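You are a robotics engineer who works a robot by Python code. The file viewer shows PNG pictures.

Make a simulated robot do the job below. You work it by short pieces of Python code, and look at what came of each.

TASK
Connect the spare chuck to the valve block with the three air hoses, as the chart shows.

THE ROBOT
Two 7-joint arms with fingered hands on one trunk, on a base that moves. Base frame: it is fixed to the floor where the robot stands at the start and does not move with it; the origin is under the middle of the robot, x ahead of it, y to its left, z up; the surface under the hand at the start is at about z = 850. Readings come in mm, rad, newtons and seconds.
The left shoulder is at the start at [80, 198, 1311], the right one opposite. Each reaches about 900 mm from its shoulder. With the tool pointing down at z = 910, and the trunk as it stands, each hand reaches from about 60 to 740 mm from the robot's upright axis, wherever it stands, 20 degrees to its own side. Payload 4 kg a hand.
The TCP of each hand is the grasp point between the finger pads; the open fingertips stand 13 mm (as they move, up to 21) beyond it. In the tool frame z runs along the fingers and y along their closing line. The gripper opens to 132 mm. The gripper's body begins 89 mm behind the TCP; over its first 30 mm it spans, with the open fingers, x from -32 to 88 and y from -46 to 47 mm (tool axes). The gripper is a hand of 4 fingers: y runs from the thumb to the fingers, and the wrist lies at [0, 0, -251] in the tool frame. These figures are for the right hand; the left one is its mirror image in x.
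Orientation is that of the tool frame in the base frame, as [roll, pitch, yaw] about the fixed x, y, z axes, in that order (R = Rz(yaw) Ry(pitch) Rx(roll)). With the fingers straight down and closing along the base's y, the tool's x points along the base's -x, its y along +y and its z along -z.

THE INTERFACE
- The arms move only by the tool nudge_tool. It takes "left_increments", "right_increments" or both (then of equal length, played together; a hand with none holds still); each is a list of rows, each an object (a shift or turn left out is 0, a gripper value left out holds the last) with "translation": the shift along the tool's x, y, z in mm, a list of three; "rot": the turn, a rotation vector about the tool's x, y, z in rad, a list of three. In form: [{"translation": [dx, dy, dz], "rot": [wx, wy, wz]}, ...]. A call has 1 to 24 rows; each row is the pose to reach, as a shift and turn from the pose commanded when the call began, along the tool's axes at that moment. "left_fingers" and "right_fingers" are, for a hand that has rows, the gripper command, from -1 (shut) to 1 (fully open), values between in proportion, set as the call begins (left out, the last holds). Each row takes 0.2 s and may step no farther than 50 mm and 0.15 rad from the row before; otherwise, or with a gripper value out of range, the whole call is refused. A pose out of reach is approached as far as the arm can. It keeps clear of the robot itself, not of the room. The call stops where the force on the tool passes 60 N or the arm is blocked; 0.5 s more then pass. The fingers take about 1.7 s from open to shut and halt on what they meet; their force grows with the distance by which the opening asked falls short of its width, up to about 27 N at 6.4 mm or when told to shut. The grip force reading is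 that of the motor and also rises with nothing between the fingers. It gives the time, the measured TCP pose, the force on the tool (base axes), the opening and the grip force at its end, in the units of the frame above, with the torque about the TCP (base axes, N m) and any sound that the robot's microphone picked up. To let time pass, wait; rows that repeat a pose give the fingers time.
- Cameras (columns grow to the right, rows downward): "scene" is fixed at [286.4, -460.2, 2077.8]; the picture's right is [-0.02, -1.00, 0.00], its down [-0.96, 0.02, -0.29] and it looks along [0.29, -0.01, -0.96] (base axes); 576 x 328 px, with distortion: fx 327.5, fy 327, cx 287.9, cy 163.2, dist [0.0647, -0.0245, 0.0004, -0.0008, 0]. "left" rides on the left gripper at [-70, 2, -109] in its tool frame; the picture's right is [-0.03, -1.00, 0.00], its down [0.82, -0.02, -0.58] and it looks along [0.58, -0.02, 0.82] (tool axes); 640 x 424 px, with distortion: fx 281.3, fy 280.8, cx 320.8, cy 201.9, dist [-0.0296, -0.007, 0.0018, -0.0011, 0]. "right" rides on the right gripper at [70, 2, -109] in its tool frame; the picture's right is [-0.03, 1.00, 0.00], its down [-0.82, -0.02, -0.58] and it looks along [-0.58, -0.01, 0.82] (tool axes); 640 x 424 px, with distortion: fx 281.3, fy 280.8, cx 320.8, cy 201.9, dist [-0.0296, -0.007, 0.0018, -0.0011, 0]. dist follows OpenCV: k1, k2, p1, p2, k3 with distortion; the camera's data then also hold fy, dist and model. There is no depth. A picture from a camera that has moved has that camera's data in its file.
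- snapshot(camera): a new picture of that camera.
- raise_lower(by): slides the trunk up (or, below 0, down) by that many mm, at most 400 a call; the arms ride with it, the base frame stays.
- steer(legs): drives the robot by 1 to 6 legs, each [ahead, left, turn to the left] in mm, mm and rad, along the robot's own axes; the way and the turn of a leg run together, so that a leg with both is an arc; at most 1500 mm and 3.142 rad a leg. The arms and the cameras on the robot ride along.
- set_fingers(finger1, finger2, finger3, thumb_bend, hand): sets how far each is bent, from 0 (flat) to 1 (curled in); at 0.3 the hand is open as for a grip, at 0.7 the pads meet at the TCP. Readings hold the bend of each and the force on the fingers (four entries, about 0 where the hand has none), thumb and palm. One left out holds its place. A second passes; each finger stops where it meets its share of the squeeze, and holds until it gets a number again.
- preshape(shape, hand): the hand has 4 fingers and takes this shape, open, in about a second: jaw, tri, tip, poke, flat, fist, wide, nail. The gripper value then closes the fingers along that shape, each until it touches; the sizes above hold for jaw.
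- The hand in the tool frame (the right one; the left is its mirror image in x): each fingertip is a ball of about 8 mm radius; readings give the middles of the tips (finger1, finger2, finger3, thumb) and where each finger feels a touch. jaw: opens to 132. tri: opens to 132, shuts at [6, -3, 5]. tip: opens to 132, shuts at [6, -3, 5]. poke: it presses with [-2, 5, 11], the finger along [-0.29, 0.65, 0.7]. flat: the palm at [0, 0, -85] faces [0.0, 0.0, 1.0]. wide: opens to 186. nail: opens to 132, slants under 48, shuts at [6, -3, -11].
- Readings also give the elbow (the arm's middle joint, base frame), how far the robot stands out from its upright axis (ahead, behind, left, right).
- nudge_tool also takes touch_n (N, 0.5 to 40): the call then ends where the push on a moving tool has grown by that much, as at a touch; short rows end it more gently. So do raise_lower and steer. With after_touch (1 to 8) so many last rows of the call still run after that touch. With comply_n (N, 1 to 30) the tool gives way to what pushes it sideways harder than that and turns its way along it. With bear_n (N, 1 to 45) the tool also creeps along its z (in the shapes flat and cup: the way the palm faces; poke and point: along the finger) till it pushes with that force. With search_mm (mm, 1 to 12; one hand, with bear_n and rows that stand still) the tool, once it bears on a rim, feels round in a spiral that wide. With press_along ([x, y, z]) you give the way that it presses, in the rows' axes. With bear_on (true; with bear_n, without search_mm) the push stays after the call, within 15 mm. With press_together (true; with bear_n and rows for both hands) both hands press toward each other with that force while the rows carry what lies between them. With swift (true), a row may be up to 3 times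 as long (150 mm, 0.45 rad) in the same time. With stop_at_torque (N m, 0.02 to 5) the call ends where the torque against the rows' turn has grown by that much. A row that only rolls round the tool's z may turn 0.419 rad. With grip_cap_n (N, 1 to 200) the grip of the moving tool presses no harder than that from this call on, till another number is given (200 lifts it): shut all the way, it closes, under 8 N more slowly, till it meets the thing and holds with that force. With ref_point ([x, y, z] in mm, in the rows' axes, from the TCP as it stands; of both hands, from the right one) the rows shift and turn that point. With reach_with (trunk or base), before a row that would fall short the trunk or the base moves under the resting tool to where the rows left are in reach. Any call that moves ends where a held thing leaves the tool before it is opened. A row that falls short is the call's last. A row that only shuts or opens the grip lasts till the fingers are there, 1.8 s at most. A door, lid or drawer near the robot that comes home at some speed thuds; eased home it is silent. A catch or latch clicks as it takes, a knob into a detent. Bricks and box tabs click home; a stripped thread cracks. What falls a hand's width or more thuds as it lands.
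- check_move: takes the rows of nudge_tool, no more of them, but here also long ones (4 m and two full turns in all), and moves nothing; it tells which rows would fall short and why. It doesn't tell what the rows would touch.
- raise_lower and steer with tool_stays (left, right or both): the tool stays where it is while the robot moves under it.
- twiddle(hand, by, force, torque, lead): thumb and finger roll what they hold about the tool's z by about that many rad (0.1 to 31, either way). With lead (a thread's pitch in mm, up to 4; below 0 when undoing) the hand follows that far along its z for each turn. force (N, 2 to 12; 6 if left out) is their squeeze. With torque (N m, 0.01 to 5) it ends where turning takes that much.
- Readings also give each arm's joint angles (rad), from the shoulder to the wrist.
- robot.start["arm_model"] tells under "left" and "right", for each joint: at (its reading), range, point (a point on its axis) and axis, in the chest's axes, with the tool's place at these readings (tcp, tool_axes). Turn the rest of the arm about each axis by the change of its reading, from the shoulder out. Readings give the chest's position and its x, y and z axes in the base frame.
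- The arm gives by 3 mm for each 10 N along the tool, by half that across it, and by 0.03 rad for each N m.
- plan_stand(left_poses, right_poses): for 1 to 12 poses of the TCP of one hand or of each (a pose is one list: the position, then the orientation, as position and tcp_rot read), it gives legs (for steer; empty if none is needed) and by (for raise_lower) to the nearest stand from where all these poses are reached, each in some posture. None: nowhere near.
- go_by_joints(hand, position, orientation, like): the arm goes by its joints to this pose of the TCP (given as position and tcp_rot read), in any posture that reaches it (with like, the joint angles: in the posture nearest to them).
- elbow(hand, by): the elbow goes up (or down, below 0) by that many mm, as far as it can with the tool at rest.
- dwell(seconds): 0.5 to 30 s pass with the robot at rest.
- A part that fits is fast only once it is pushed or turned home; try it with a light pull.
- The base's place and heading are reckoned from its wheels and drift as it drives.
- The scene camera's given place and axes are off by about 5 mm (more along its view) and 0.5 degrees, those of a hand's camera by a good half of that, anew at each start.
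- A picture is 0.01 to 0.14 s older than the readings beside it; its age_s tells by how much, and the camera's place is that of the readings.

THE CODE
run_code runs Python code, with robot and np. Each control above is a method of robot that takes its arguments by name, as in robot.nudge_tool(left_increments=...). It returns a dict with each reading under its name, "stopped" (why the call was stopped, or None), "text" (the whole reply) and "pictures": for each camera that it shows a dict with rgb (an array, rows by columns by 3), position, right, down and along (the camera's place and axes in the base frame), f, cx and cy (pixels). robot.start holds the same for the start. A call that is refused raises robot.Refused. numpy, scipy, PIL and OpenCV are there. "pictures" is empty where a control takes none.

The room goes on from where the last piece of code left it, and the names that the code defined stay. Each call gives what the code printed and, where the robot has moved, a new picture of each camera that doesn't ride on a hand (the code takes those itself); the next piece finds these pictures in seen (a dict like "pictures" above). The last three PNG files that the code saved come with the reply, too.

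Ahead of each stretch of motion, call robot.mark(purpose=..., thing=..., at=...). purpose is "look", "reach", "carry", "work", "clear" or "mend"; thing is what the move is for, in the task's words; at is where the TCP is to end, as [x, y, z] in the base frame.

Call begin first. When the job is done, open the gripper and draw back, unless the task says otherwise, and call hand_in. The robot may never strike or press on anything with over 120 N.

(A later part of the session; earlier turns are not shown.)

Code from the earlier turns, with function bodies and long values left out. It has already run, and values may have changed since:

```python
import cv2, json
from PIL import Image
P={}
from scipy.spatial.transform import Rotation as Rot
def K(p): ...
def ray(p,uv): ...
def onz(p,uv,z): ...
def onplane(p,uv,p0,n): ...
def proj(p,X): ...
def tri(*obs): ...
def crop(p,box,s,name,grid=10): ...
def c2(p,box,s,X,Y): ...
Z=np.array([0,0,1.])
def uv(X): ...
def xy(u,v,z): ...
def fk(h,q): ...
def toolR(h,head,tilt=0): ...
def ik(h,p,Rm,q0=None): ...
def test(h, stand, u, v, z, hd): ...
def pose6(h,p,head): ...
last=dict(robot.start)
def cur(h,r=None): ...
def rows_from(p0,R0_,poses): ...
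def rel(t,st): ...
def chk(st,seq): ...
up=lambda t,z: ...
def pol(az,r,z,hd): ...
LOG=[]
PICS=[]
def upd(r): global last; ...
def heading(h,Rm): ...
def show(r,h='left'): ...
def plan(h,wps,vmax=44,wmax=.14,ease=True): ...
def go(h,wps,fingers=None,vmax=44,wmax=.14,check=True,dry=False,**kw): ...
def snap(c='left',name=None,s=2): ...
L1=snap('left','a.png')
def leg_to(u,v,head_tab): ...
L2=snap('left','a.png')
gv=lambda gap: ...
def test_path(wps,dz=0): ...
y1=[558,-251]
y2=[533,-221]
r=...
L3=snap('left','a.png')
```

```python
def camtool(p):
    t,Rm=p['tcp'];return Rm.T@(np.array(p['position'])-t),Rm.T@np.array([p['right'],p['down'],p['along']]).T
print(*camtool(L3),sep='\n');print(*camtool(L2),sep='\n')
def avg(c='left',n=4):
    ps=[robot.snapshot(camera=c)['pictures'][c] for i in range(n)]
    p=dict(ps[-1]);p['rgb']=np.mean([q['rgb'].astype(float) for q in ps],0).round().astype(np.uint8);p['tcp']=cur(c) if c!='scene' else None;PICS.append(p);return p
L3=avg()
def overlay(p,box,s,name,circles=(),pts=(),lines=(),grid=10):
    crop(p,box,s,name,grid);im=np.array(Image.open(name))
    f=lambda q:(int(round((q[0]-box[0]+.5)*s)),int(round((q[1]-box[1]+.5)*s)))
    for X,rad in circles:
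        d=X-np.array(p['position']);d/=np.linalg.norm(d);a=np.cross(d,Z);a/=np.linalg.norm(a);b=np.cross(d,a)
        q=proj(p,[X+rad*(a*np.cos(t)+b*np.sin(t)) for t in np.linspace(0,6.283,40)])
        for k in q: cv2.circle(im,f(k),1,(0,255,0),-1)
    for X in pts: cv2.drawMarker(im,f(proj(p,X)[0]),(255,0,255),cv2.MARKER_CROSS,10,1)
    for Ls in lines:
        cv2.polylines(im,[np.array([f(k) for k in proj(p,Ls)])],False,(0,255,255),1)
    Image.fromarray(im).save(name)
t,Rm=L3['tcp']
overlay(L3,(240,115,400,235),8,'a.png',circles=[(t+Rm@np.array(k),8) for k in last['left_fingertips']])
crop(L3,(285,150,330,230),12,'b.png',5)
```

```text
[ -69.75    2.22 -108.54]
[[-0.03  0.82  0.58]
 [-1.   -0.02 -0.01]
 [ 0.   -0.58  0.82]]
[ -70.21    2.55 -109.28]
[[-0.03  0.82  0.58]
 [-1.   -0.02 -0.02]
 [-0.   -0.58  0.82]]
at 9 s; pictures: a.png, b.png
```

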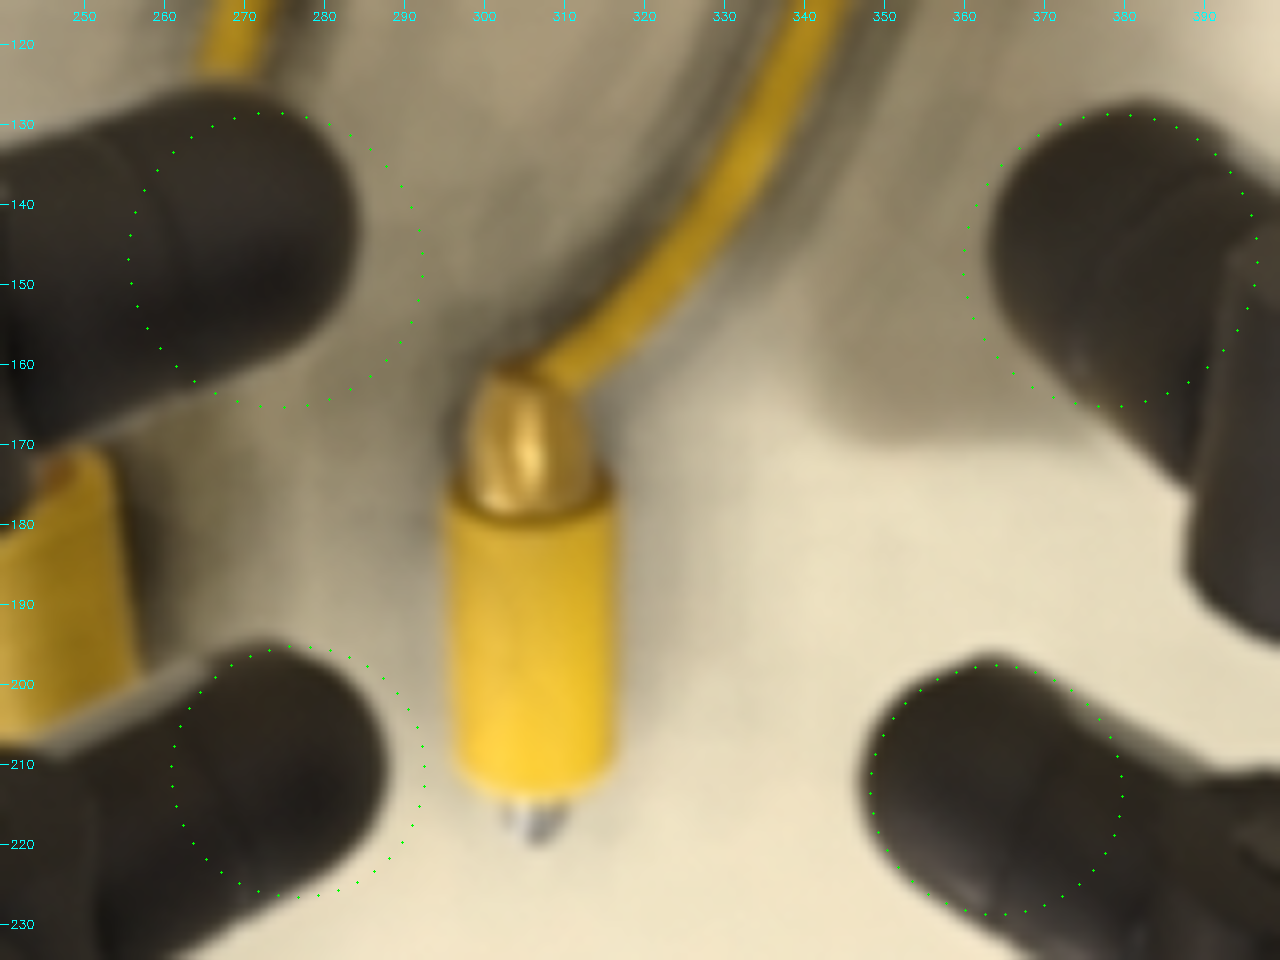

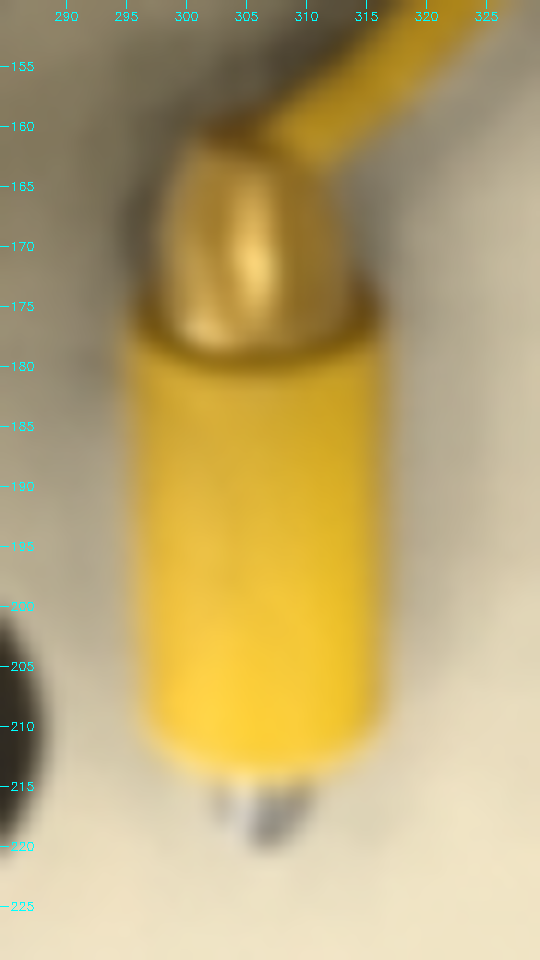

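```python
for zt in (847,850,853):
    a=onz(L3,(305.7,180.3),zt+13);b=onz(L3,(306.3,214.3),zt+13)
    w=np.linalg.norm(onz(L3,(295.2,178),zt+6.5)-onz(L3,(316.4,178),zt+6.5))
    tip=onz(L3,(306.7,220),zt+8);nut=onz(L3,(305,160),zt+4)
    print(zt,a,b,'len',np.linalg.norm(a-b),'w',w,'head',np.degrees(np.arctan2(*(b-a)[1::-1])),'tip',tip,np.linalg.norm((tip-b)[:2]),'nut',np.linalg.norm((nut-a)[:2]))
r=upd(robot.snapshot(camera='left'));print(r['text'])
```

```text
847 [ 538.97 -253.57  860.  ] [ 518.16 -270.24  860.  ] len 26.65956327986422 w 13.598372220827846 head -141.31663724299648 tip [ 511.1  -275.82  855.  ] 8.99956976921875 nut 9.41622276695022
850 [ 540.48 -252.57  863.  ] [ 520.09 -268.9   863.  ] len 26.124230683883074 w 13.336697322415407 head -141.31663724299662 tip [ 513.1  -274.41  858.  ] 8.900534552183757 nut 9.13630900696704
853 [ 541.99 -251.57  866.  ] [ 522.02 -267.56  866.  ] len 25.58889808790186 w 13.07502242400313 head -141.31663724299653 tip [ 515.11 -273.01  861.  ] 8.801501933479262 nut 8.856428266462185
taken
at 9 s; pictures: none, as the robot has not moved
```

```python
last=LOG[-2]
def fix(p,dx=-2.5,dy=-1.2):
    q=dict(p);q['cx']=p['cx']+dx;q['cy']=p['cy']+dy;return q
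q=fix(L3)
a=onz(q,(305.7,180.3),863);b=onz(q,(306.3,214.3),863);f=(b-a)/np.linalg.norm(b-a);hd=np.arctan2(f[1],f[0])
G=(a+b)/2-f*(5.5+17.7);print(G,np.degrees(hd))
robot.mark(purpose='reach',thing='yellow hose, valve end',at=[G[0],G[1],864])
r=go('left',[(np.r_[G[:2],880],hd),(np.r_[G[:2],857],hd)],fingers=gv(21),vmax=5,touch_n=2.5)
L4=avg();crop(L4,(220,115,420,275),6,'a.png')
```

```text
[ 548.6  -247.94  863.  ] -141.02620923034803
t 11.9 stopped stopped in row 10 (left hand): the force on the tool changed by as much as was asked; the commanded pose now lies on the row's line, as far along as the tool got pos [ 548.4 -249.4  867. ] uvz [601.35 -36.31 867.  ] head -141.46 z-axis [-0.003, 0.005, -1.0]
   F [0.3, -0.1, 1.1] T [-0.02, -0.04, 0.03] gap 21.4 grip 0.0 ff [0.0, 0.1, 0.0, 0.0, 0.0, 0.0]
   tips [[-17.0, 18.6, 5.4], [18.1, 18.0, 4.1], [18.1, -17.9, 4.9], [-18.6, -17.8, 5.0]] q [0.321, -0.646, 1.047, 1.388, 2.334, 2.244, -1.841]
    ["left joints allow a turn about the tool's z of: [1.047, -5.061]", 'trunk travel left (down, up): [-771.0, 69.0]', 'robot x, y, heading: [134.2, -470.1, -0.184]', 'chest position: [134.3, -471.0, 1361.5]', "stopped in row 10 (left hand): the force on the tool changed by as much as was asked; the commanded pose now lies on the row's line, as far along as the tool got"]
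at 12 s; pictures: scene, a.png
```

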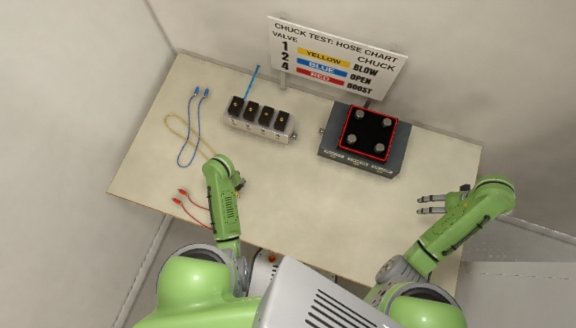

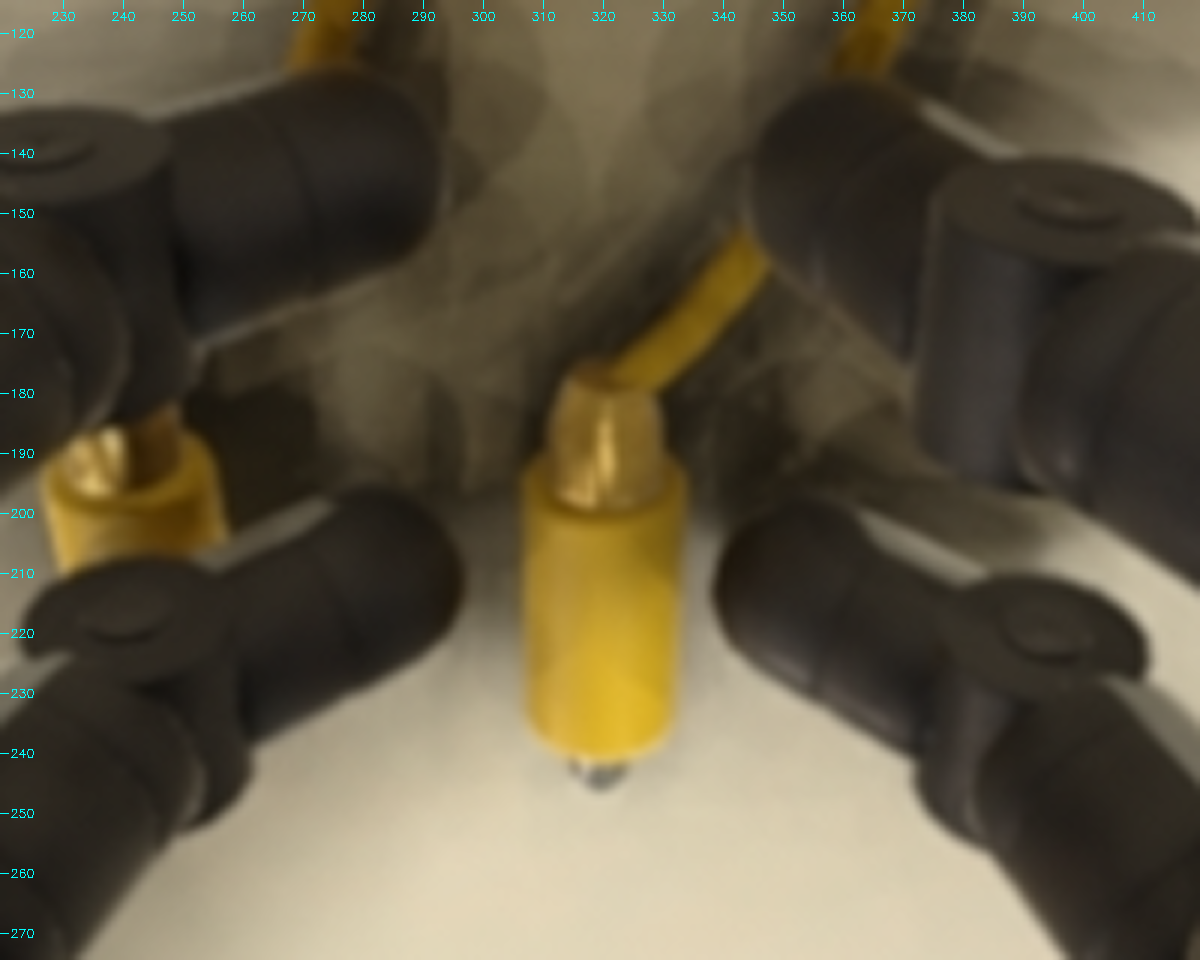

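```python
print(r['text'])
q3,q4=fix(L3),fix(L4)
print(tri((q3,(305.7,180.3)),(q4,(320.3,201.0))),tri((q3,(306.3,214.3)),(q4,(319.5,241.3))),tri((q3,(306.7,220)),(q4,(319.3,246))))
t,Rm=L4['tcp']
for zt in (847,850,853):
    a=onz(q4,(320.3,201),zt+13);b=onz(q4,(319.5,241.3),zt+13)
    print(zt,Rm.T@(a-t),Rm.T@(b-t),np.linalg.norm(a-b),np.linalg.norm(onz(q4,(306.5,198),zt+6.5)-onz(q4,(333.7,198),zt+6.5)))
print([ (Rm.T@(onz(q4,k,852)-t)).round(1) for k in [(326,176),(344,157),(364,122)]])
overlay(q4,(240,115,400,255),7,'a.png',circles=[(t+Rm@np.array(k),8) for k in last['left_fingertips']])
```

```text
time: 11.9
left_position: [548.4, -249.4, 867.0]
left_tcp_rot: [3.136, 0.001, -2.469]
left_wrist_force: [0.3, -0.1, 1.1]
left_wrist_torque: [-0.02, -0.04, 0.03]
left_finger_gap: 21.4
left_grasp_force: 0.0
left_shape: jaw
left_bend: [0.64, 0.64, 0.64, 0.63]
left_finger forces: [0.0, 0.1, 0.0, 0.0, 0.0, 0.0]
left_fingertips: [[-17.0, 18.6, 5.4], [18.1, 18.0, 4.1], [18.1, -17.9, 4.9], [-18.6, -17.8, 5.0]]
left_joint angles: [0.321, -0.646, 1.047, 1.388, 2.334, 2.244, -1.841]
left_elbow: [243.9, -290.8, 1087.5]
right_position: [428.1, -948.8, 1035.7]
right_tcp_rot: [-3.142, -0.001, 2.958]
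right_wrist_force: [0.1, -0.2, 0.4]
right_wrist_torque: [-0.01, 0.02, 0.01]
right_finger_gap: 131.9
right_grasp_force: 0.1
right_shape: jaw
right_bend: [0.3, 0.3, 0.3, 0.3]
right_finger forces: [0.0, 0.0, 0.1, 0.1, 0.1, 0.0]
right_fingertips: [[18.4, 73.4, 4.4], [-17.6, 74.4, 4.8], [-17.8, -73.8, 4.4], [17.8, -73.9, 5.2]]
right_joint angles: [0.634, -0.539, 1.667, 0.927, 1.873, 2.833, -0.333]
right_elbow: [231.2, -737.9, 1179.1]
left joints allow a turn about the tool's z of: [1.047, -5.061]
trunk travel left (down, up): [-771.0, 69.0]
robot x, y, heading: [134.2, -470.1, -0.184]
stands out: [437.0, 275.0, 373.0, 498.0]
chest position: [134.3, -471.0, 1361.5]
chest axes: [[0.9834, -0.1816, -0.0012], [0.1816, 0.9834, 0.0002], [0.0012, -0.0004, 1.0]]
stopped in row 10 (left hand): the force on the tool changed by as much as was asked; the commanded pose now lies on the row's line, as far along as the tool got
(array([ 543.55, -252.15,  868.98]), [0.2, 0.2]) (array([ 525.58, -266.86,  871.45]), [0.2, 0.2]) (array([ 517.66, -273.26,  864.53]), [0.1, 0.1])
847 [12.07  0.79  6.99] [39.77  0.38  6.96] 27.697477244957508 14.315336406389196
850 [9.93 0.88 4.  ] [36.9   0.47  3.97] 26.974934360306406 13.961871309935077
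853 [7.8  0.96 1.  ] [34.04  0.57  0.97] 26.252391475655276 13.60840621348103
[array([ 2.2, -1.8, 15. ]), array([ -8.7, -10.1,  15. ]), array([-26.4, -17.7,  14.9])]
at 12 s; pictures: a.png
```

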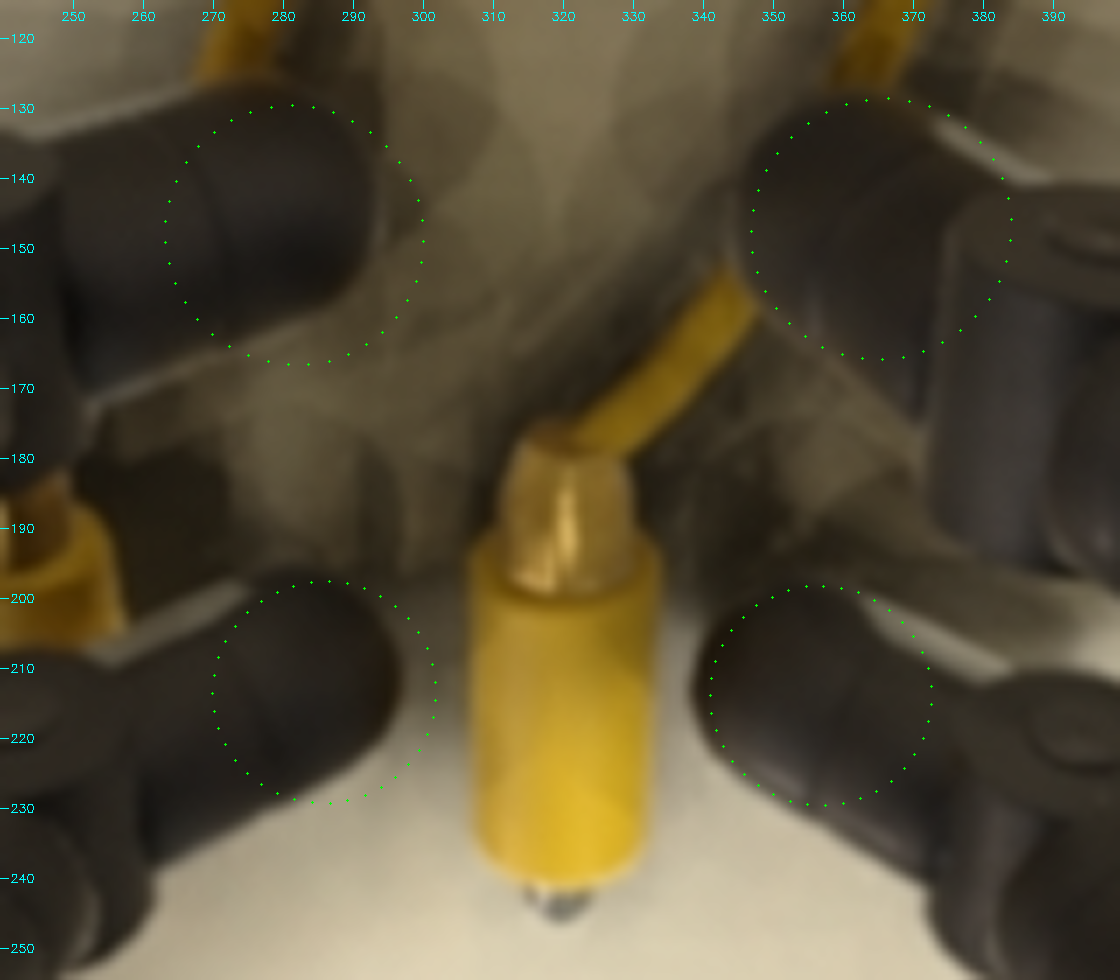

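```python
np.set_printoptions(precision=3,suppress=True,linewidth=150)
P['left']['tcp']=cur('left',robot.start)
for n,p in dict(L0=P['left'],L1=L1,L2=L2,L3=L3,L4=L4).items():
    a,b=camtool(p);print(n,p['position'],a,b.T.ravel())
for i in range(3):
    p=robot.snapshot(camera='left')['pictures']['left'];print(p['position'],p['right'],p['along'])
print(robot.check_move(left_increments=[dict(translation=[0,0,0])])['text'])
```

```text
L0 [ 528.7   -5.6 1094.6] [ -69.68     2.229 -107.306] [-0.024 -1.    -0.003  0.817 -0.018 -0.577  0.577 -0.016  0.817]
L1 [ 437.9  187.2 1067.1] [ -69.161    2.932 -108.606] [-0.025 -1.     0.001  0.817 -0.021 -0.576  0.576 -0.013  0.817]
L2 [ 597.4 -363.2 1066.9] [ -70.206    2.549 -109.283] [-0.026 -1.    -0.001  0.816 -0.021 -0.577  0.577 -0.016  0.817]
L3 [ 614.2 -203.7 1009.4] [ -69.748    2.219 -108.538] [-0.025 -1.     0.001  0.816 -0.021 -0.578  0.577 -0.014  0.816]
L4 [ 600.8 -203.2  975. ] [ -69.879    4.096 -107.909] [-0.027 -1.    -0.001  0.814 -0.021 -0.58   0.58  -0.016  0.815]
[ 600.8 -203.2  975. ] [ 0.644 -0.765 -0.005] [-0.446 -0.37  -0.815]
[ 600.8 -203.2  975. ] [ 0.644 -0.765 -0.005] [-0.446 -0.37  -0.815]
[ 600.8 -203.2  975. ] [ 0.644 -0.765 -0.005] [-0.446 -0.37  -0.815]
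every row is in reach
left fingertips at the last pose, as now bent (base frame): [[551.0, -223.0, 861.0], [523.0, -246.0, 861.0], [546.0, -274.0, 861.0], [574.0, -251.0, 861.0]]
at 12 s; pictures: scene
```

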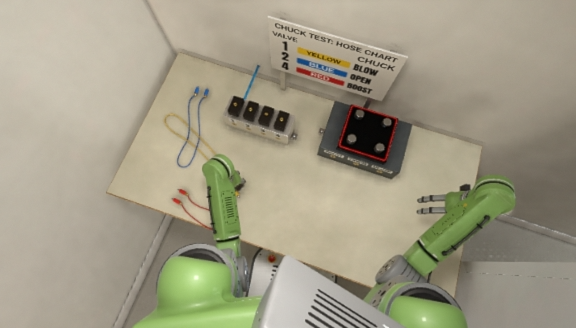

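```python
np.set_printoptions(precision=2,suppress=True,linewidth=150)
CT=np.array([-69.7,2.5,-108.5])
CR=Rot.from_matrix(np.array([camtool(p)[1] for p in (P['left'],L1,L2,L3,L4)])).mean().as_matrix()
def tcp_from(p):
    Rc=np.array([p['right'],p['down'],p['along']]).T;Rm=Rot.from_matrix(Rc@CR.T).as_matrix()
    return np.array(p['position'])-Rm@CT,Rm
def nudge(rows,h='left',**kw):
    r=upd(robot.nudge_tool(**{h+'_increments':[dict(translation=[float(x) for x in k[:3]],rot=[float(x) for x in (k[3:6] if len(k)>3 else (0,0,0))]) for k in rows]},**kw));show(r,h);return r
r=upd(robot.set_fingers(finger1=.695,thumb_bend=.695,hand='left'));show(r);print(r['left_bend'])
r=nudge([(0,0,1.5*i) for i in range(1,6)],touch_n=3)
L5=avg();print(tcp_from(L5)[0]);crop(L5,(220,115,420,275),6,'a.png')
```

```text
t 13.0 stopped None pos [ 548.7 -249.1  867. ] uvz [601.53 -35.92 867.  ] head -141.46 z-axis [-0.001, 0.003, -1.0]
   F [-0.2, -0.7, 1.2] T [0.02, -0.05, 0.0] gap 5.5 grip 0.1 ff [0.1, 0.0, 0.0, 0.1, 0.0, 0.0]
   tips [[-17.9, 9.8, 5.6], [18.1, 18.0, 4.1], [18.1, -17.9, 4.9], [-18.4, -11.4, 4.3]] q [0.323, -0.646, 1.047, 1.388, 2.335, 2.243, -1.843]
    ['left_mean force: [0.01, -0.77, 1.07]', 'right_mean force: [0.18, -0.03, 0.07]', 'trunk travel left (down, up): [-771.0, 69.0]', 'robot x, y, heading: [134.2, -470.1, -0.184]', 'chest position: [134.2, -471.3, 1361.6]']
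[0.69, 0.64, 0.64, 0.68]
t 14.2 stopped stopped in row 4 (left hand): the force on the tool changed by as much as was asked; the commanded pose now lies on the row's line, as far along as the tool got pos [ 549.1 -249.   867. ] uvz [601.86 -35.68 867.  ] head -141.46 z-axis [-0.001, 0.003, -1.0]
   F [0.2, -0.8, 1.1] T [0.01, -0.04, -0.01] gap 4.7 grip 0.1 ff [0.0, 0.1, 0.0, 0.0, 0.1, 0.0]
   tips [[-17.9, 9.8, 5.6], [18.1, 18.0, 4.1], [18.1, -17.9, 4.9], [-18.3, -10.1, 5.2]] q [0.321, -0.642, 1.045, 1.386, 2.335, 2.243, -1.84]
    ["left joints allow a turn about the tool's z of: [1.047, -5.061]", 'trunk travel left (down, up): [-771.0, 69.0]', 'robot x, y, heading: [134.2, -470.1, -0.184]', 'chest position: [134.2, -471.1, 1361.5]', "stopped in row 4 (left hand): the force on the tool changed by as much as was asked; the commanded pose now lies on the row's line, as far along as the tool got"]
[ 548.35 -248.21  866.44]
at 14 s; pictures: scene, a.png
```

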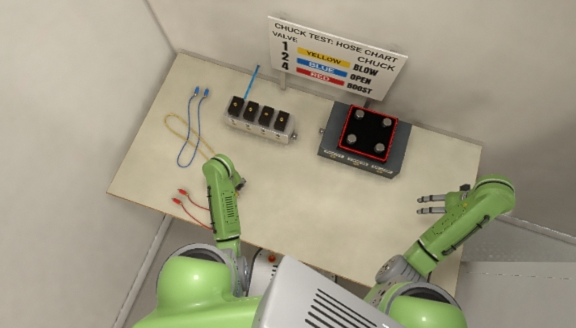

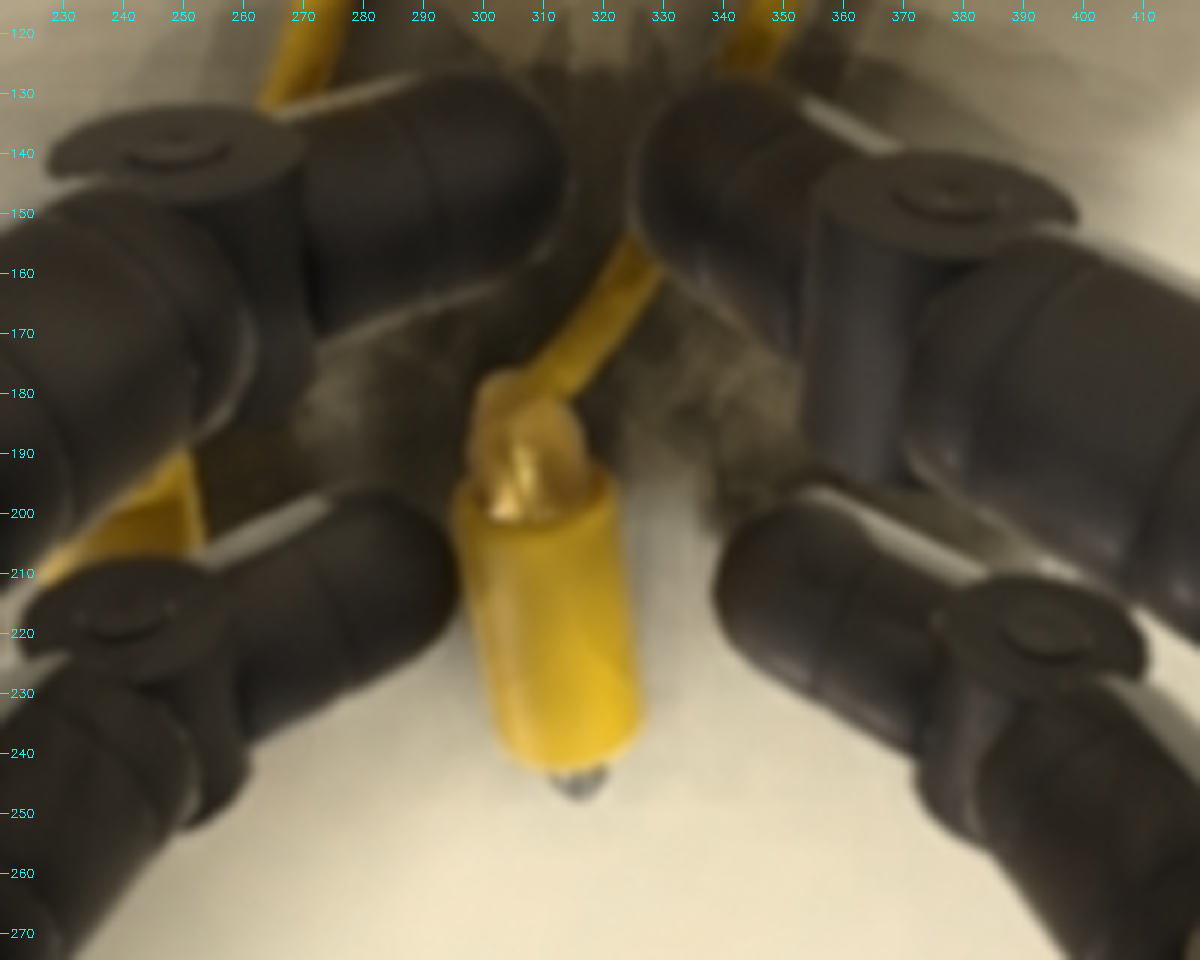

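```python
def cur(h,r=None):
    r=r or last
    if h=='left' and r is last and REF.get('t')==last['time']: return REF['pose'][0].copy(),REF['pose'][1].copy()
    return np.array(r[h+'_position'],float),Rot.from_euler('xyz',r[h+'_tcp_rot']).as_matrix()
REF={}
def avg(c='left',n=4):
    ps=[robot.snapshot(camera=c)['pictures'][c] for i in range(n)]
    p=dict(ps[-1]);p['rgb']=np.mean([q['rgb'].astype(float) for q in ps],0).round().astype(np.uint8)
    if c=='left':
        p['tcp']=tcp_from(p);REF.update(t=last['time'],pose=p['tcp']);p['tips']=last['left_fingertips']
    PICS.append(p);return p
L5=avg();q=fix(L5,-3,-1.2);t,Rm=L5['tcp']
a=onz(q,(308.5,202.3),863);b=onz(q,(314.5,242.8),863);f=(b-a)/np.linalg.norm(b-a);hd=np.arctan2(f[1],f[0])
G=(a+b)/2-f*(5.5+17.7);print(G,np.degrees(hd),t)
Rn=toolR('left',hd)
print('hose',[(Rn.T@(onz(q,k,852)-G)).round(1)[:2] for k in [(311,178),(327,158),(346,124),(352,112)]],'y2 hose',[(Rn.T@(onz(q,k,852)-G)).round(1)[:2] for k in [(267,131),(273,116)]],'y2 edge',(Rn.T@(onz(q,(252,195),857)-G)).round(1))
```

```text
[ 543.65 -244.07  863.  ] -134.17946605731365 [ 548.35 -248.21  866.44]
hose [array([ 2.4, -1.8]), array([ -8. , -10.8]), array([-24.1, -20.7]), array([-29.3, -23.6])] y2 hose [array([-24.4,  15.3]), array([-31. ,  11.3])] y2 edge [ 6.4 28.7  6. ]
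at 14 s; pictures: none, as the robot has not moved
```

```python
robot.mark(purpose='mend',thing='yellow hose, valve end',at=[G[0],G[1],863])
r=go('left',[(np.r_[(t[:2]*.8+G[:2]*.2),872],np.radians(-140)),(np.r_[G[:2],880],hd)],vmax=8)
r=upd(robot.set_fingers(finger1=.22,thumb_bend=.22,hand='left'));show(r)
L6=avg();crop(L6,(170,90,470,290),4,'a.png')
```

```text
t 15.2 stopped None pos [ 544.2 -245.7  878.6] uvz [596.11 -34.36 878.6 ] head -134.01 z-axis [0.005, -0.002, -1.0]
   F [0.3, 0.2, 0.7] T [0.02, -0.02, -0.02] gap 4.3 grip 0.0 ff [0.1, 0.1, 0.0, 0.0, 0.1, 0.0]
   tips [[-17.9, 9.8, 5.6], [18.1, 18.0, 4.1], [18.1, -17.9, 4.9], [-18.3, -10.1, 5.2]] q [0.344, -0.668, 1.065, 1.426, 2.313, 2.288, -1.761]
    ["left joints allow a turn about the tool's z of: [0.698, -5.061]", 'trunk travel left (down, up): [-771.0, 69.0]', 'robot x, y, heading: [134.2, -470.1, -0.184]', 'chest position: [133.9, -471.2, 1361.5]']
t 16.5 stopped None pos [ 544.1 -246.   879. ] uvz [596.12 -34.67 879.  ] head -134.01 z-axis [0.005, -0.002, -1.0]
   F [-0.4, -0.1, 0.3] T [-0.01, 0.03, 0.0] gap 119.8 grip 0.1 ff [0.0, 0.1, 0.0, 0.1, 0.0, 0.1]
   tips [[-18.1, 64.2, 5.8], [18.1, 18.0, 4.1], [18.1, -17.9, 4.9], [-18.6, -71.4, 5.1]] q [0.344, -0.67, 1.066, 1.426, 2.311, 2.29, -1.763]
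    ['left_mean force: [-0.05, 0.08, 0.07]', 'right_mean force: [0.09, -0.2, -0.01]', 'trunk travel left (down, up): [-771.0, 69.0]', 'robot x, y, heading: [134.2, -470.1, -0.184]', 'chest position: [134.2, -471.1, 1361.5]']
at 16 s; pictures: scene, a.png
```

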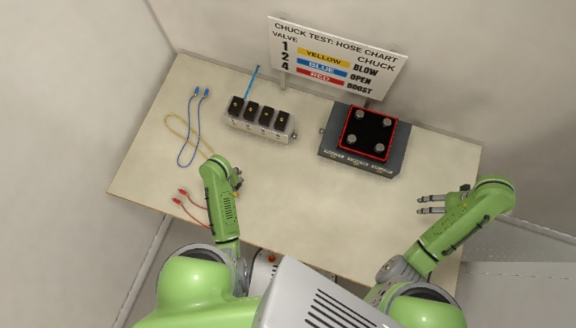

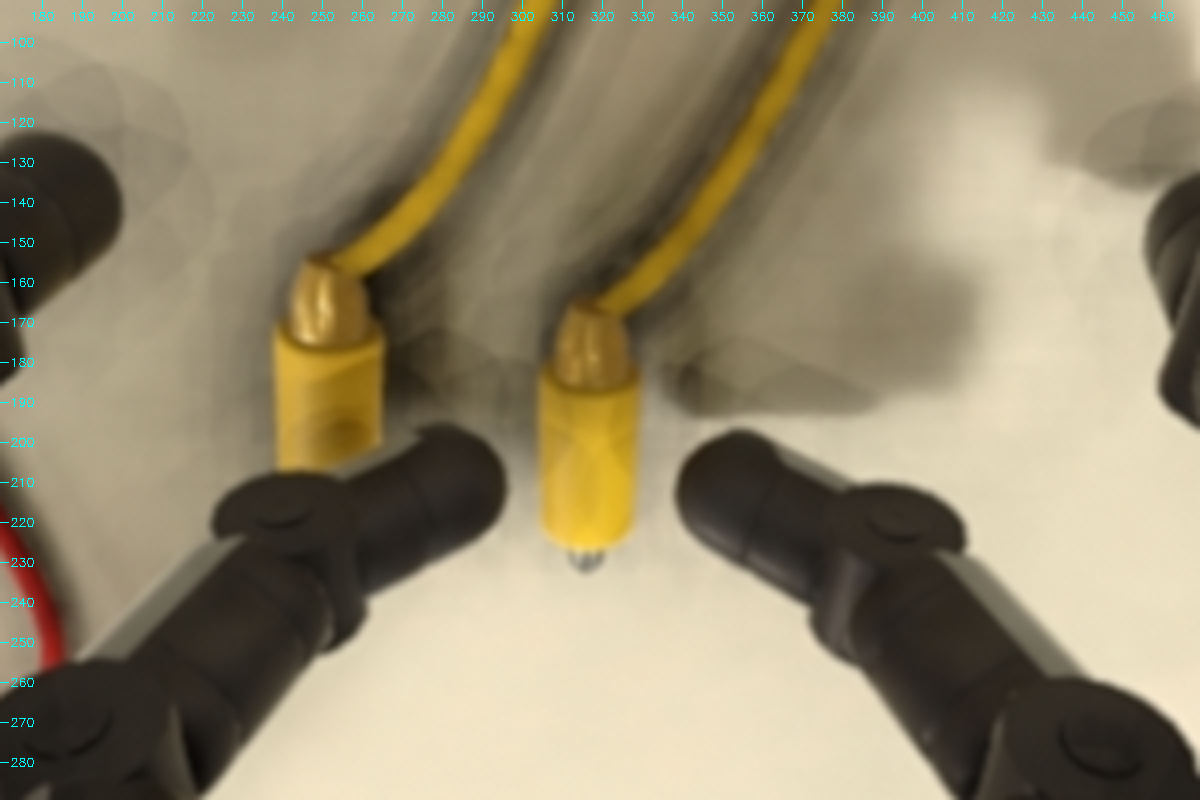

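```python
q=fix(L6,-3,-1.2);t,Rm=L6['tcp']
a=onz(q,(316.7,188.0),863);b=onz(q,(316.0,227.0),863);f=(b-a)/np.linalg.norm(b-a);hd2=np.arctan2(f[1],f[0])
G=(a+b)/2-f*(5.5+17.7);print(G,np.degrees(hd2),t,np.linalg.norm(a-b))
G=G-1.5*toolR('left',hd)[:,1]
robot.mark(purpose='reach',thing='yellow hose, valve end',at=[G[0],G[1],863])
r=go('left',[(np.r_[G[:2],873],hd),(np.r_[G[:2],858],hd)],vmax=3,touch_n=3)
L7=avg();print(L7['tcp'][0]);crop(L7,(220,115,420,275),6,'a.png')
```

```text
[ 543.91 -243.62  863.  ] -133.50707861319898 [ 544.43 -244.54  878.09] 26.684770497752297
t 18.6 stopped stopped in row 8 (left hand): the force on the tool changed by as much as was asked; the commanded pose now lies on the row's line, as far along as the tool got pos [ 544.  -244.   863.2] uvz [595.31 -32.84 863.2 ] head -134.01 z-axis [-0.005, -0.0, -1.0]
   F [-0.3, -0.8, 0.9] T [-0.06, 0.0, 0.0] gap 153.3 grip 0.9 ff [0.0, 0.7, 1.0, 0.0, 0.0, 0.1]
   tips [[-18.1, 82.5, 1.2], [18.1, 18.0, 4.1], [18.1, -17.9, 4.9], [-18.0, -85.7, 0.1]] q [0.342, -0.641, 1.025, 1.405, 2.335, 2.25, -1.737]
    ['left_touch: [-, [15.3, 19.2, 12.6], [15.7, -17.1, 14.3], -]', "left joints allow a turn about the tool's z of: [1.047, -4.887]", 'trunk travel left (down, up): [-771.0, 69.0]', 'robot x, y, heading: [134.2, -470.1, -0.184]', 'chest position: [134.0, -471.2, 1361.5]', "stopped in row 8 (left hand): the force on the tool changed by as much as was asked; the commanded pose now lies on the row's line, as far along as the tool got"]
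[ 544.02 -245.11  863.39]
at 19 s; pictures: scene, a.png
```

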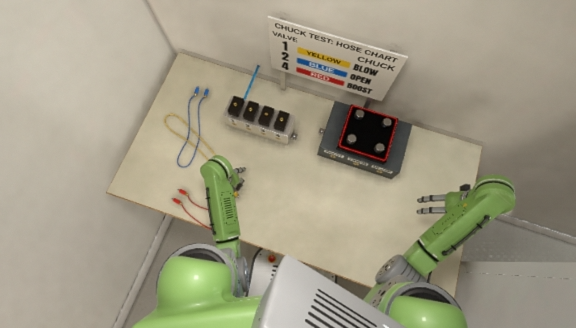

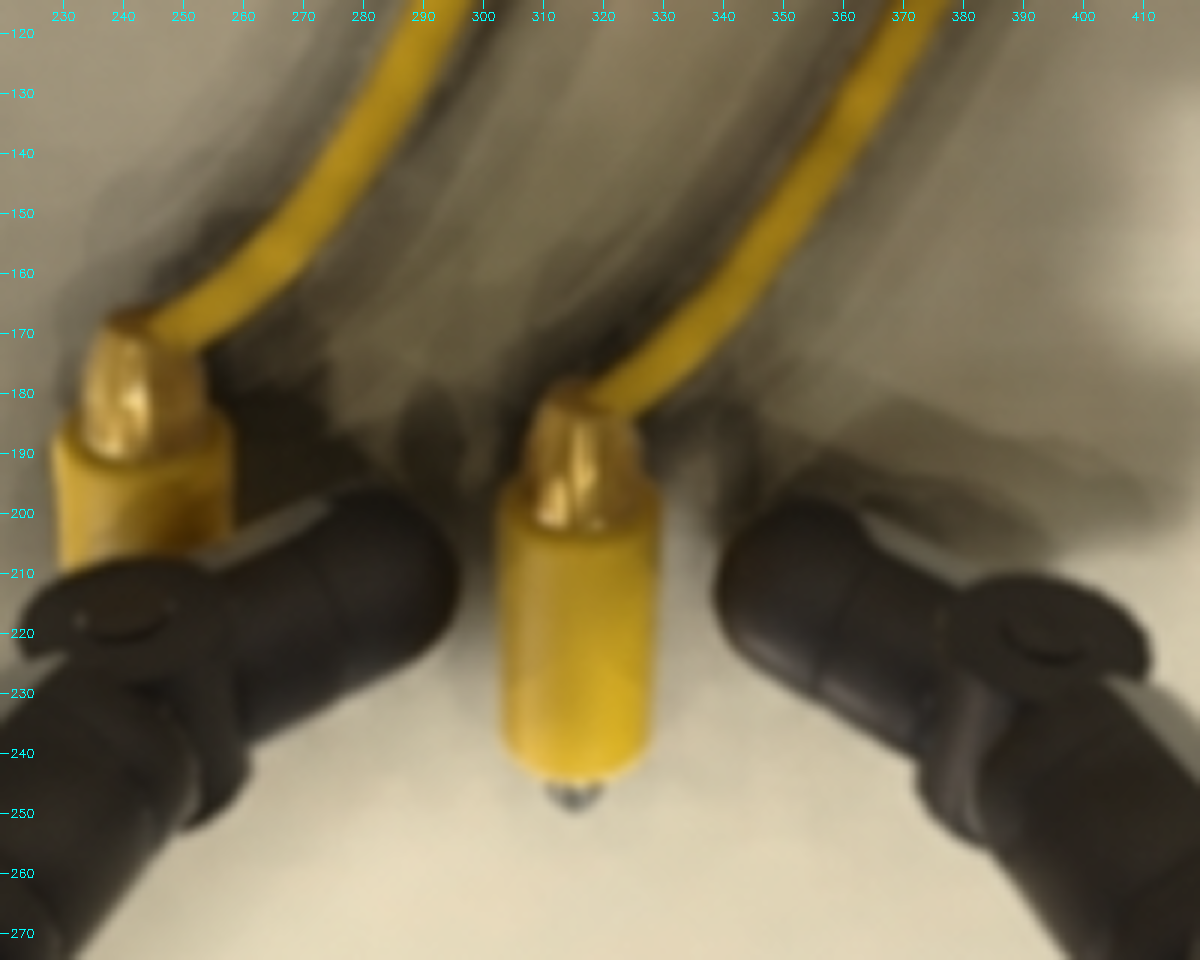

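```python
robot.mark(purpose='reach',thing='yellow hose, valve end',at=[544,-245,863])
r=upd(robot.set_fingers(finger2=.8,finger3=.8,hand='left'));show(r);print(r['left_bend'])
L8=avg();print(L8['tcp'][0]);crop(L8,(260,155,380,275),8,'a.png')
```

```text
t 19.6 stopped None pos [ 544.2 -244.4  863. ] uvz [595.64 -33.14 863.  ] head -134.01 z-axis [-0.004, 0.001, -1.0]
   F [-0.7, 0.0, 0.1] T [0.04, 0.01, 0.0] gap 153.3 grip 5.2 ff [0.0, 5.2, 5.2, 0.0, 0.0, 0.1]
   tips [[-18.1, 82.5, 1.2], [18.1, 13.3, 3.1], [17.4, -11.8, 3.5], [-18.0, -85.7, 0.1]] q [0.342, -0.641, 1.023, 1.405, 2.335, 2.248, -1.733]
    ['left_mean force: [-0.26, 0.04, 0.58]', 'left_touch: [-, [17.6, 6.8, 5.2], [18.3, -7.2, 4.9], -]', 'right_mean force: [0.1, -0.09, -0.14]', 'trunk travel left (down, up): [-771.0, 69.0]', 'robot x, y, heading: [134.2, -470.1, -0.184]', 'chest position: [134.2, -471.1, 1361.5]']
[0.22, 0.68, 0.68, 0.27]
[ 544.2  -244.89  862.9 ]
at 20 s; pictures: scene, a.png
```

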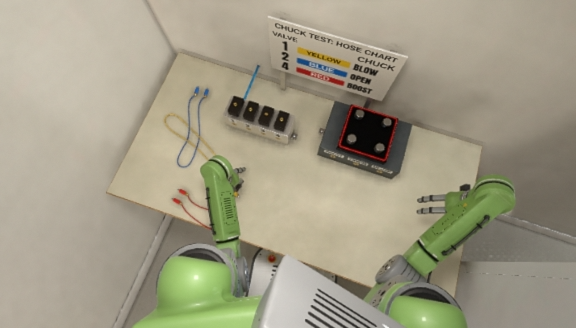

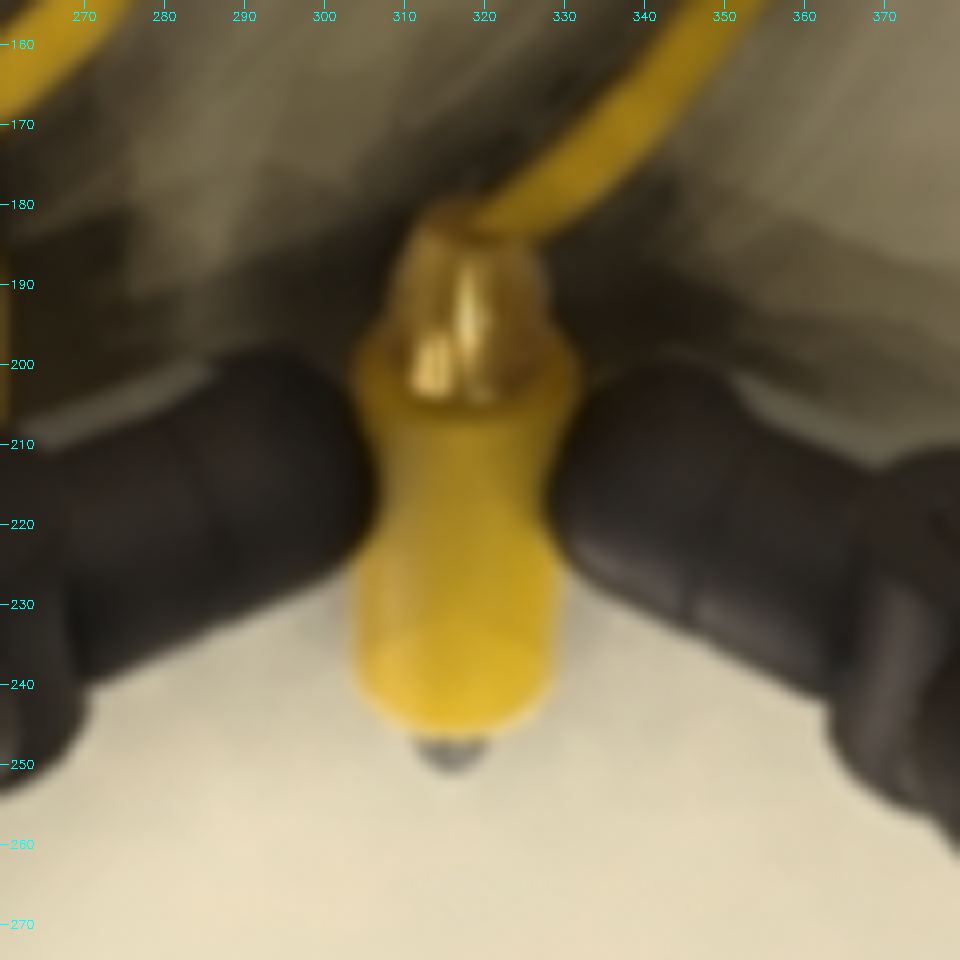

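```python
robot.mark(purpose='carry',thing='yellow hose, valve end',at=xy(818,44,897).tolist())
t,Rm=cur('left')
r=go('left',[(t+[0,0,12],hd),(t+[6,0,42],hd+.05)],vmax=12)
L9=avg();print(L9['tcp'][0]);crop(L9,(260,155,380,275),8,'a.png');crop(L9,(0,0,640,424),2,'b.png',0)
```

```text
t 20.8 stopped stopped in row 4 (left hand): the held thing left the tool; the commanded pose is now the measured one pos [ 543.9 -243.   882.5] uvz [594.86 -31.94 882.5 ] head -133.96 z-axis [0.004, 0.0, -1.0]
   F [-0.1, -0.3, 0.2] T [0.0, 0.0, -0.02] gap 153.3 grip 0.1 ff [0.1, 0.1, 0.0, 0.1, 0.1, 0.1]
   tips [[-18.1, 82.5, 1.2], [18.3, 7.0, 1.4], [18.7, -6.5, 0.5], [-18.0, -85.7, 0.1]] q [0.342, -0.67, 1.079, 1.424, 2.295, 2.309, -1.773]
    ["left joints allow a turn about the tool's z of: [0.524, -5.236]", 'trunk travel left (down, up): [-771.0, 69.0]', 'robot x, y, heading: [134.2, -470.1, -0.184]', 'chest position: [134.3, -471.0, 1361.6]', 'stopped in row 4 (left hand): the held thing left the tool; the commanded pose is now the measured one']
[ 543.74 -242.85  882.82]
at 21 s; pictures: scene, a.png, b.png
```

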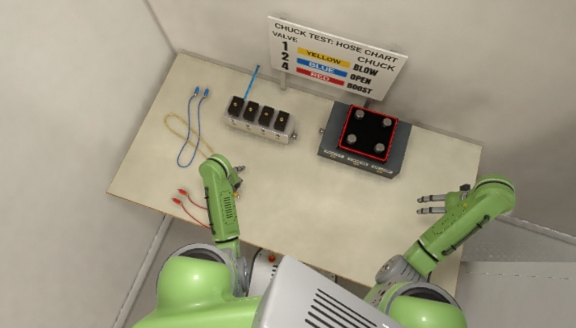

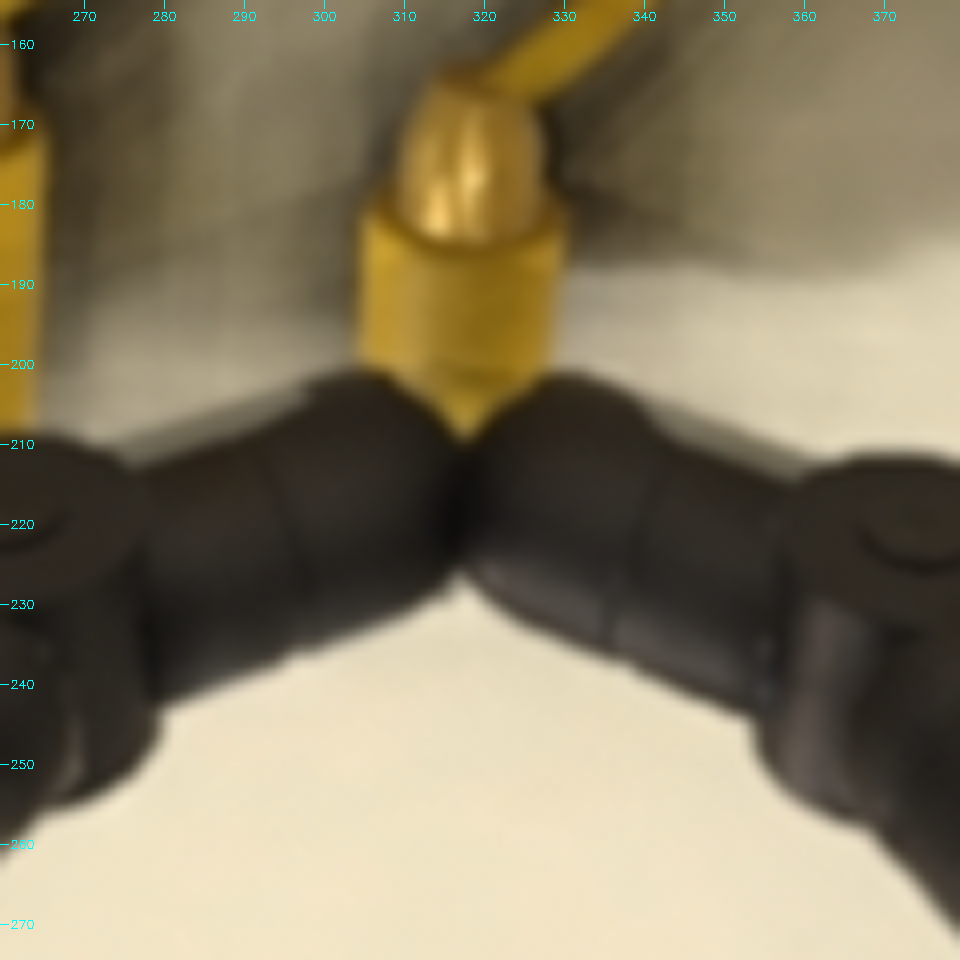

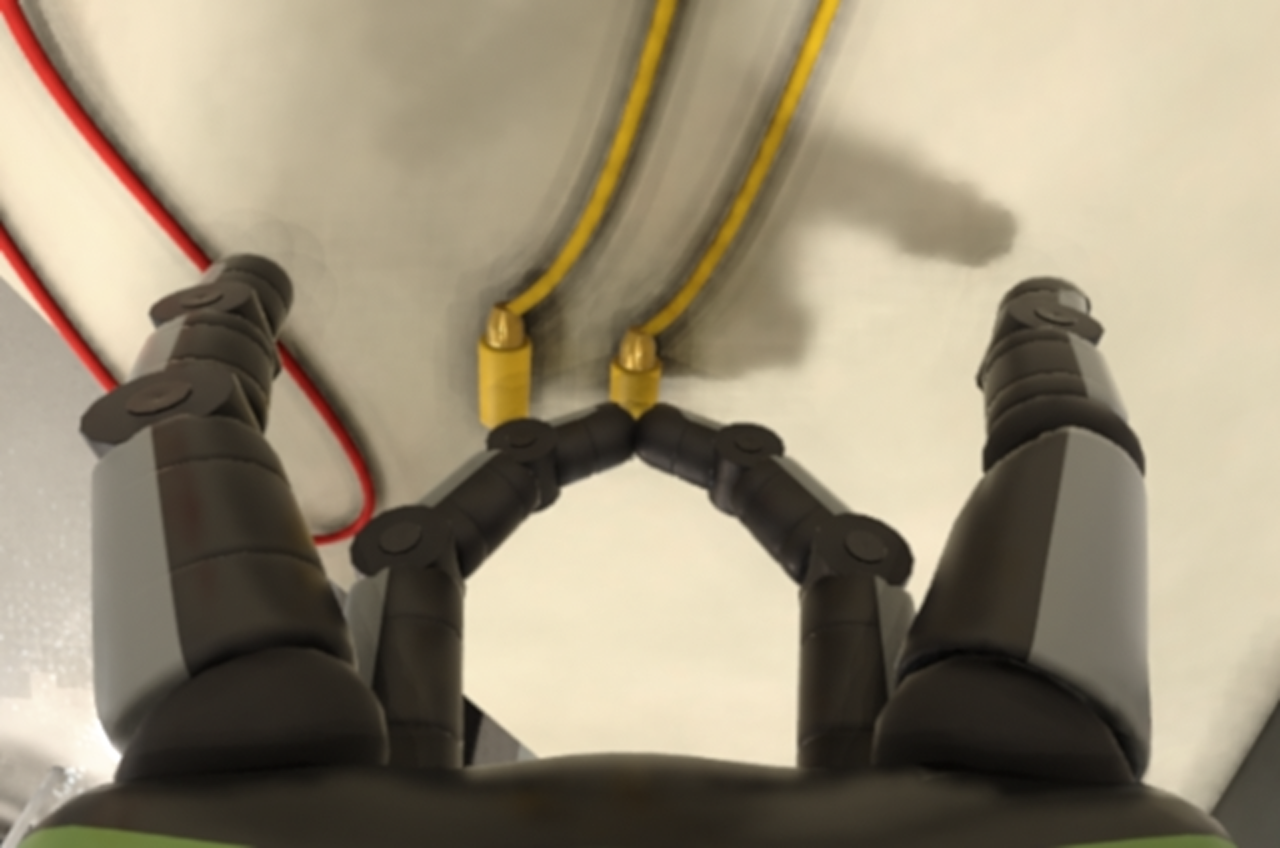

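```python
t,Rm=cur('left')
robot.mark(purpose='mend',thing='yellow hose, valve end',at=[t[0],t[1],898])
r=go('left',[(np.r_[t[:2],898],hd)],vmax=12)
r=upd(robot.preshape(shape='nail',hand='left'));show(r);print(r['left_bend'])
r=nudge([(0,0,0)],left_fingers=gv(23));print(r['left_bend'])
L10=avg();crop(L10,(0,0,640,424),2,'b.png',0);crop(L10,(200,100,440,290),5,'a.png')
```

```text
t 21.6 stopped None pos [ 544.8 -243.7  898.1] uvz [595.95 -32.27 898.1 ] head -133.9 z-axis [0.005, 0.001, -1.0]
   F [1.0, 0.0, 0.9] T [-0.05, -0.02, 0.01] gap 153.3 grip 0.0 ff [0.0, 0.1, 0.1, 0.1, 0.0, 0.1]
   tips [[-18.1, 82.5, 1.2], [18.3, 7.0, 1.4], [18.7, -6.5, 0.5], [-18.0, -85.7, 0.1]] q [0.346, -0.693, 1.133, 1.426, 2.258, 2.365, -1.813]
    ["left joints allow a turn about the tool's z of: [0.349, -5.236]", 'trunk travel left (down, up): [-771.0, 69.0]', 'robot x, y, heading: [134.2, -470.1, -0.184]', 'chest position: [134.1, -471.1, 1361.5]']
t 22.5 stopped None pos [ 544.7 -243.6  897.8] uvz [595.82 -32.22 897.8 ] head -134.01 z-axis [0.003, 0.0, -1.0]
   F [-0.2, -0.4, 1.0] T [-0.03, 0.0, -0.01] gap 131.6 grip 0.1 ff [0.0, 0.1, 0.0, 0.0, 0.0, 0.1]
   tips [[-18.1, 75.2, 4.9], [18.2, 72.1, 6.4], [17.4, -71.3, 6.2], [-17.4, -76.9, 4.8]] q [0.346, -0.693, 1.133, 1.424, 2.257, 2.365, -1.815]
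    ['trunk travel left (down, up): [-771.0, 69.0]', 'robot x, y, heading: [134.2, -470.1, -0.184]', 'chest position: [134.2, -471.1, 1361.5]']
[0.3, 0.31, 0.31, 0.31]
t 25.2 stopped None pos [ 544.7 -243.6  897.8] uvz [595.82 -32.22 897.8 ] head -134.01 z-axis [0.003, 0.0, -1.0]
   F [-0.2, 0.0, -0.7] T [-0.03, 0.03, 0.02] gap 22.5 grip 0.0 ff [0.0, 0.0, 0.0, 0.1, 0.0, 0.1]
   tips [[-18.3, 18.7, -10.8], [18.4, 18.8, -11.2], [17.8, -17.6, -10.9], [-17.9, -19.8, -10.2]] q [0.346, -0.693, 1.133, 1.424, 2.257, 2.365, -1.815]
    ['left_mean force: [-0.01, -0.1, 0.0]', 'right_mean force: [0.11, -0.05, 0.07]', "left joints allow a turn about the tool's z of: [0.349, -5.236]", 'trunk travel left (down, up): [-771.0, 69.0]', 'robot x, y, heading: [134.2, -470.1, -0.184]', 'chest position: [134.2, -471.1, 1361.5]']
[0.69, 0.69, 0.69, 0.53]
at 25 s; pictures: scene, b.png, a.png
```

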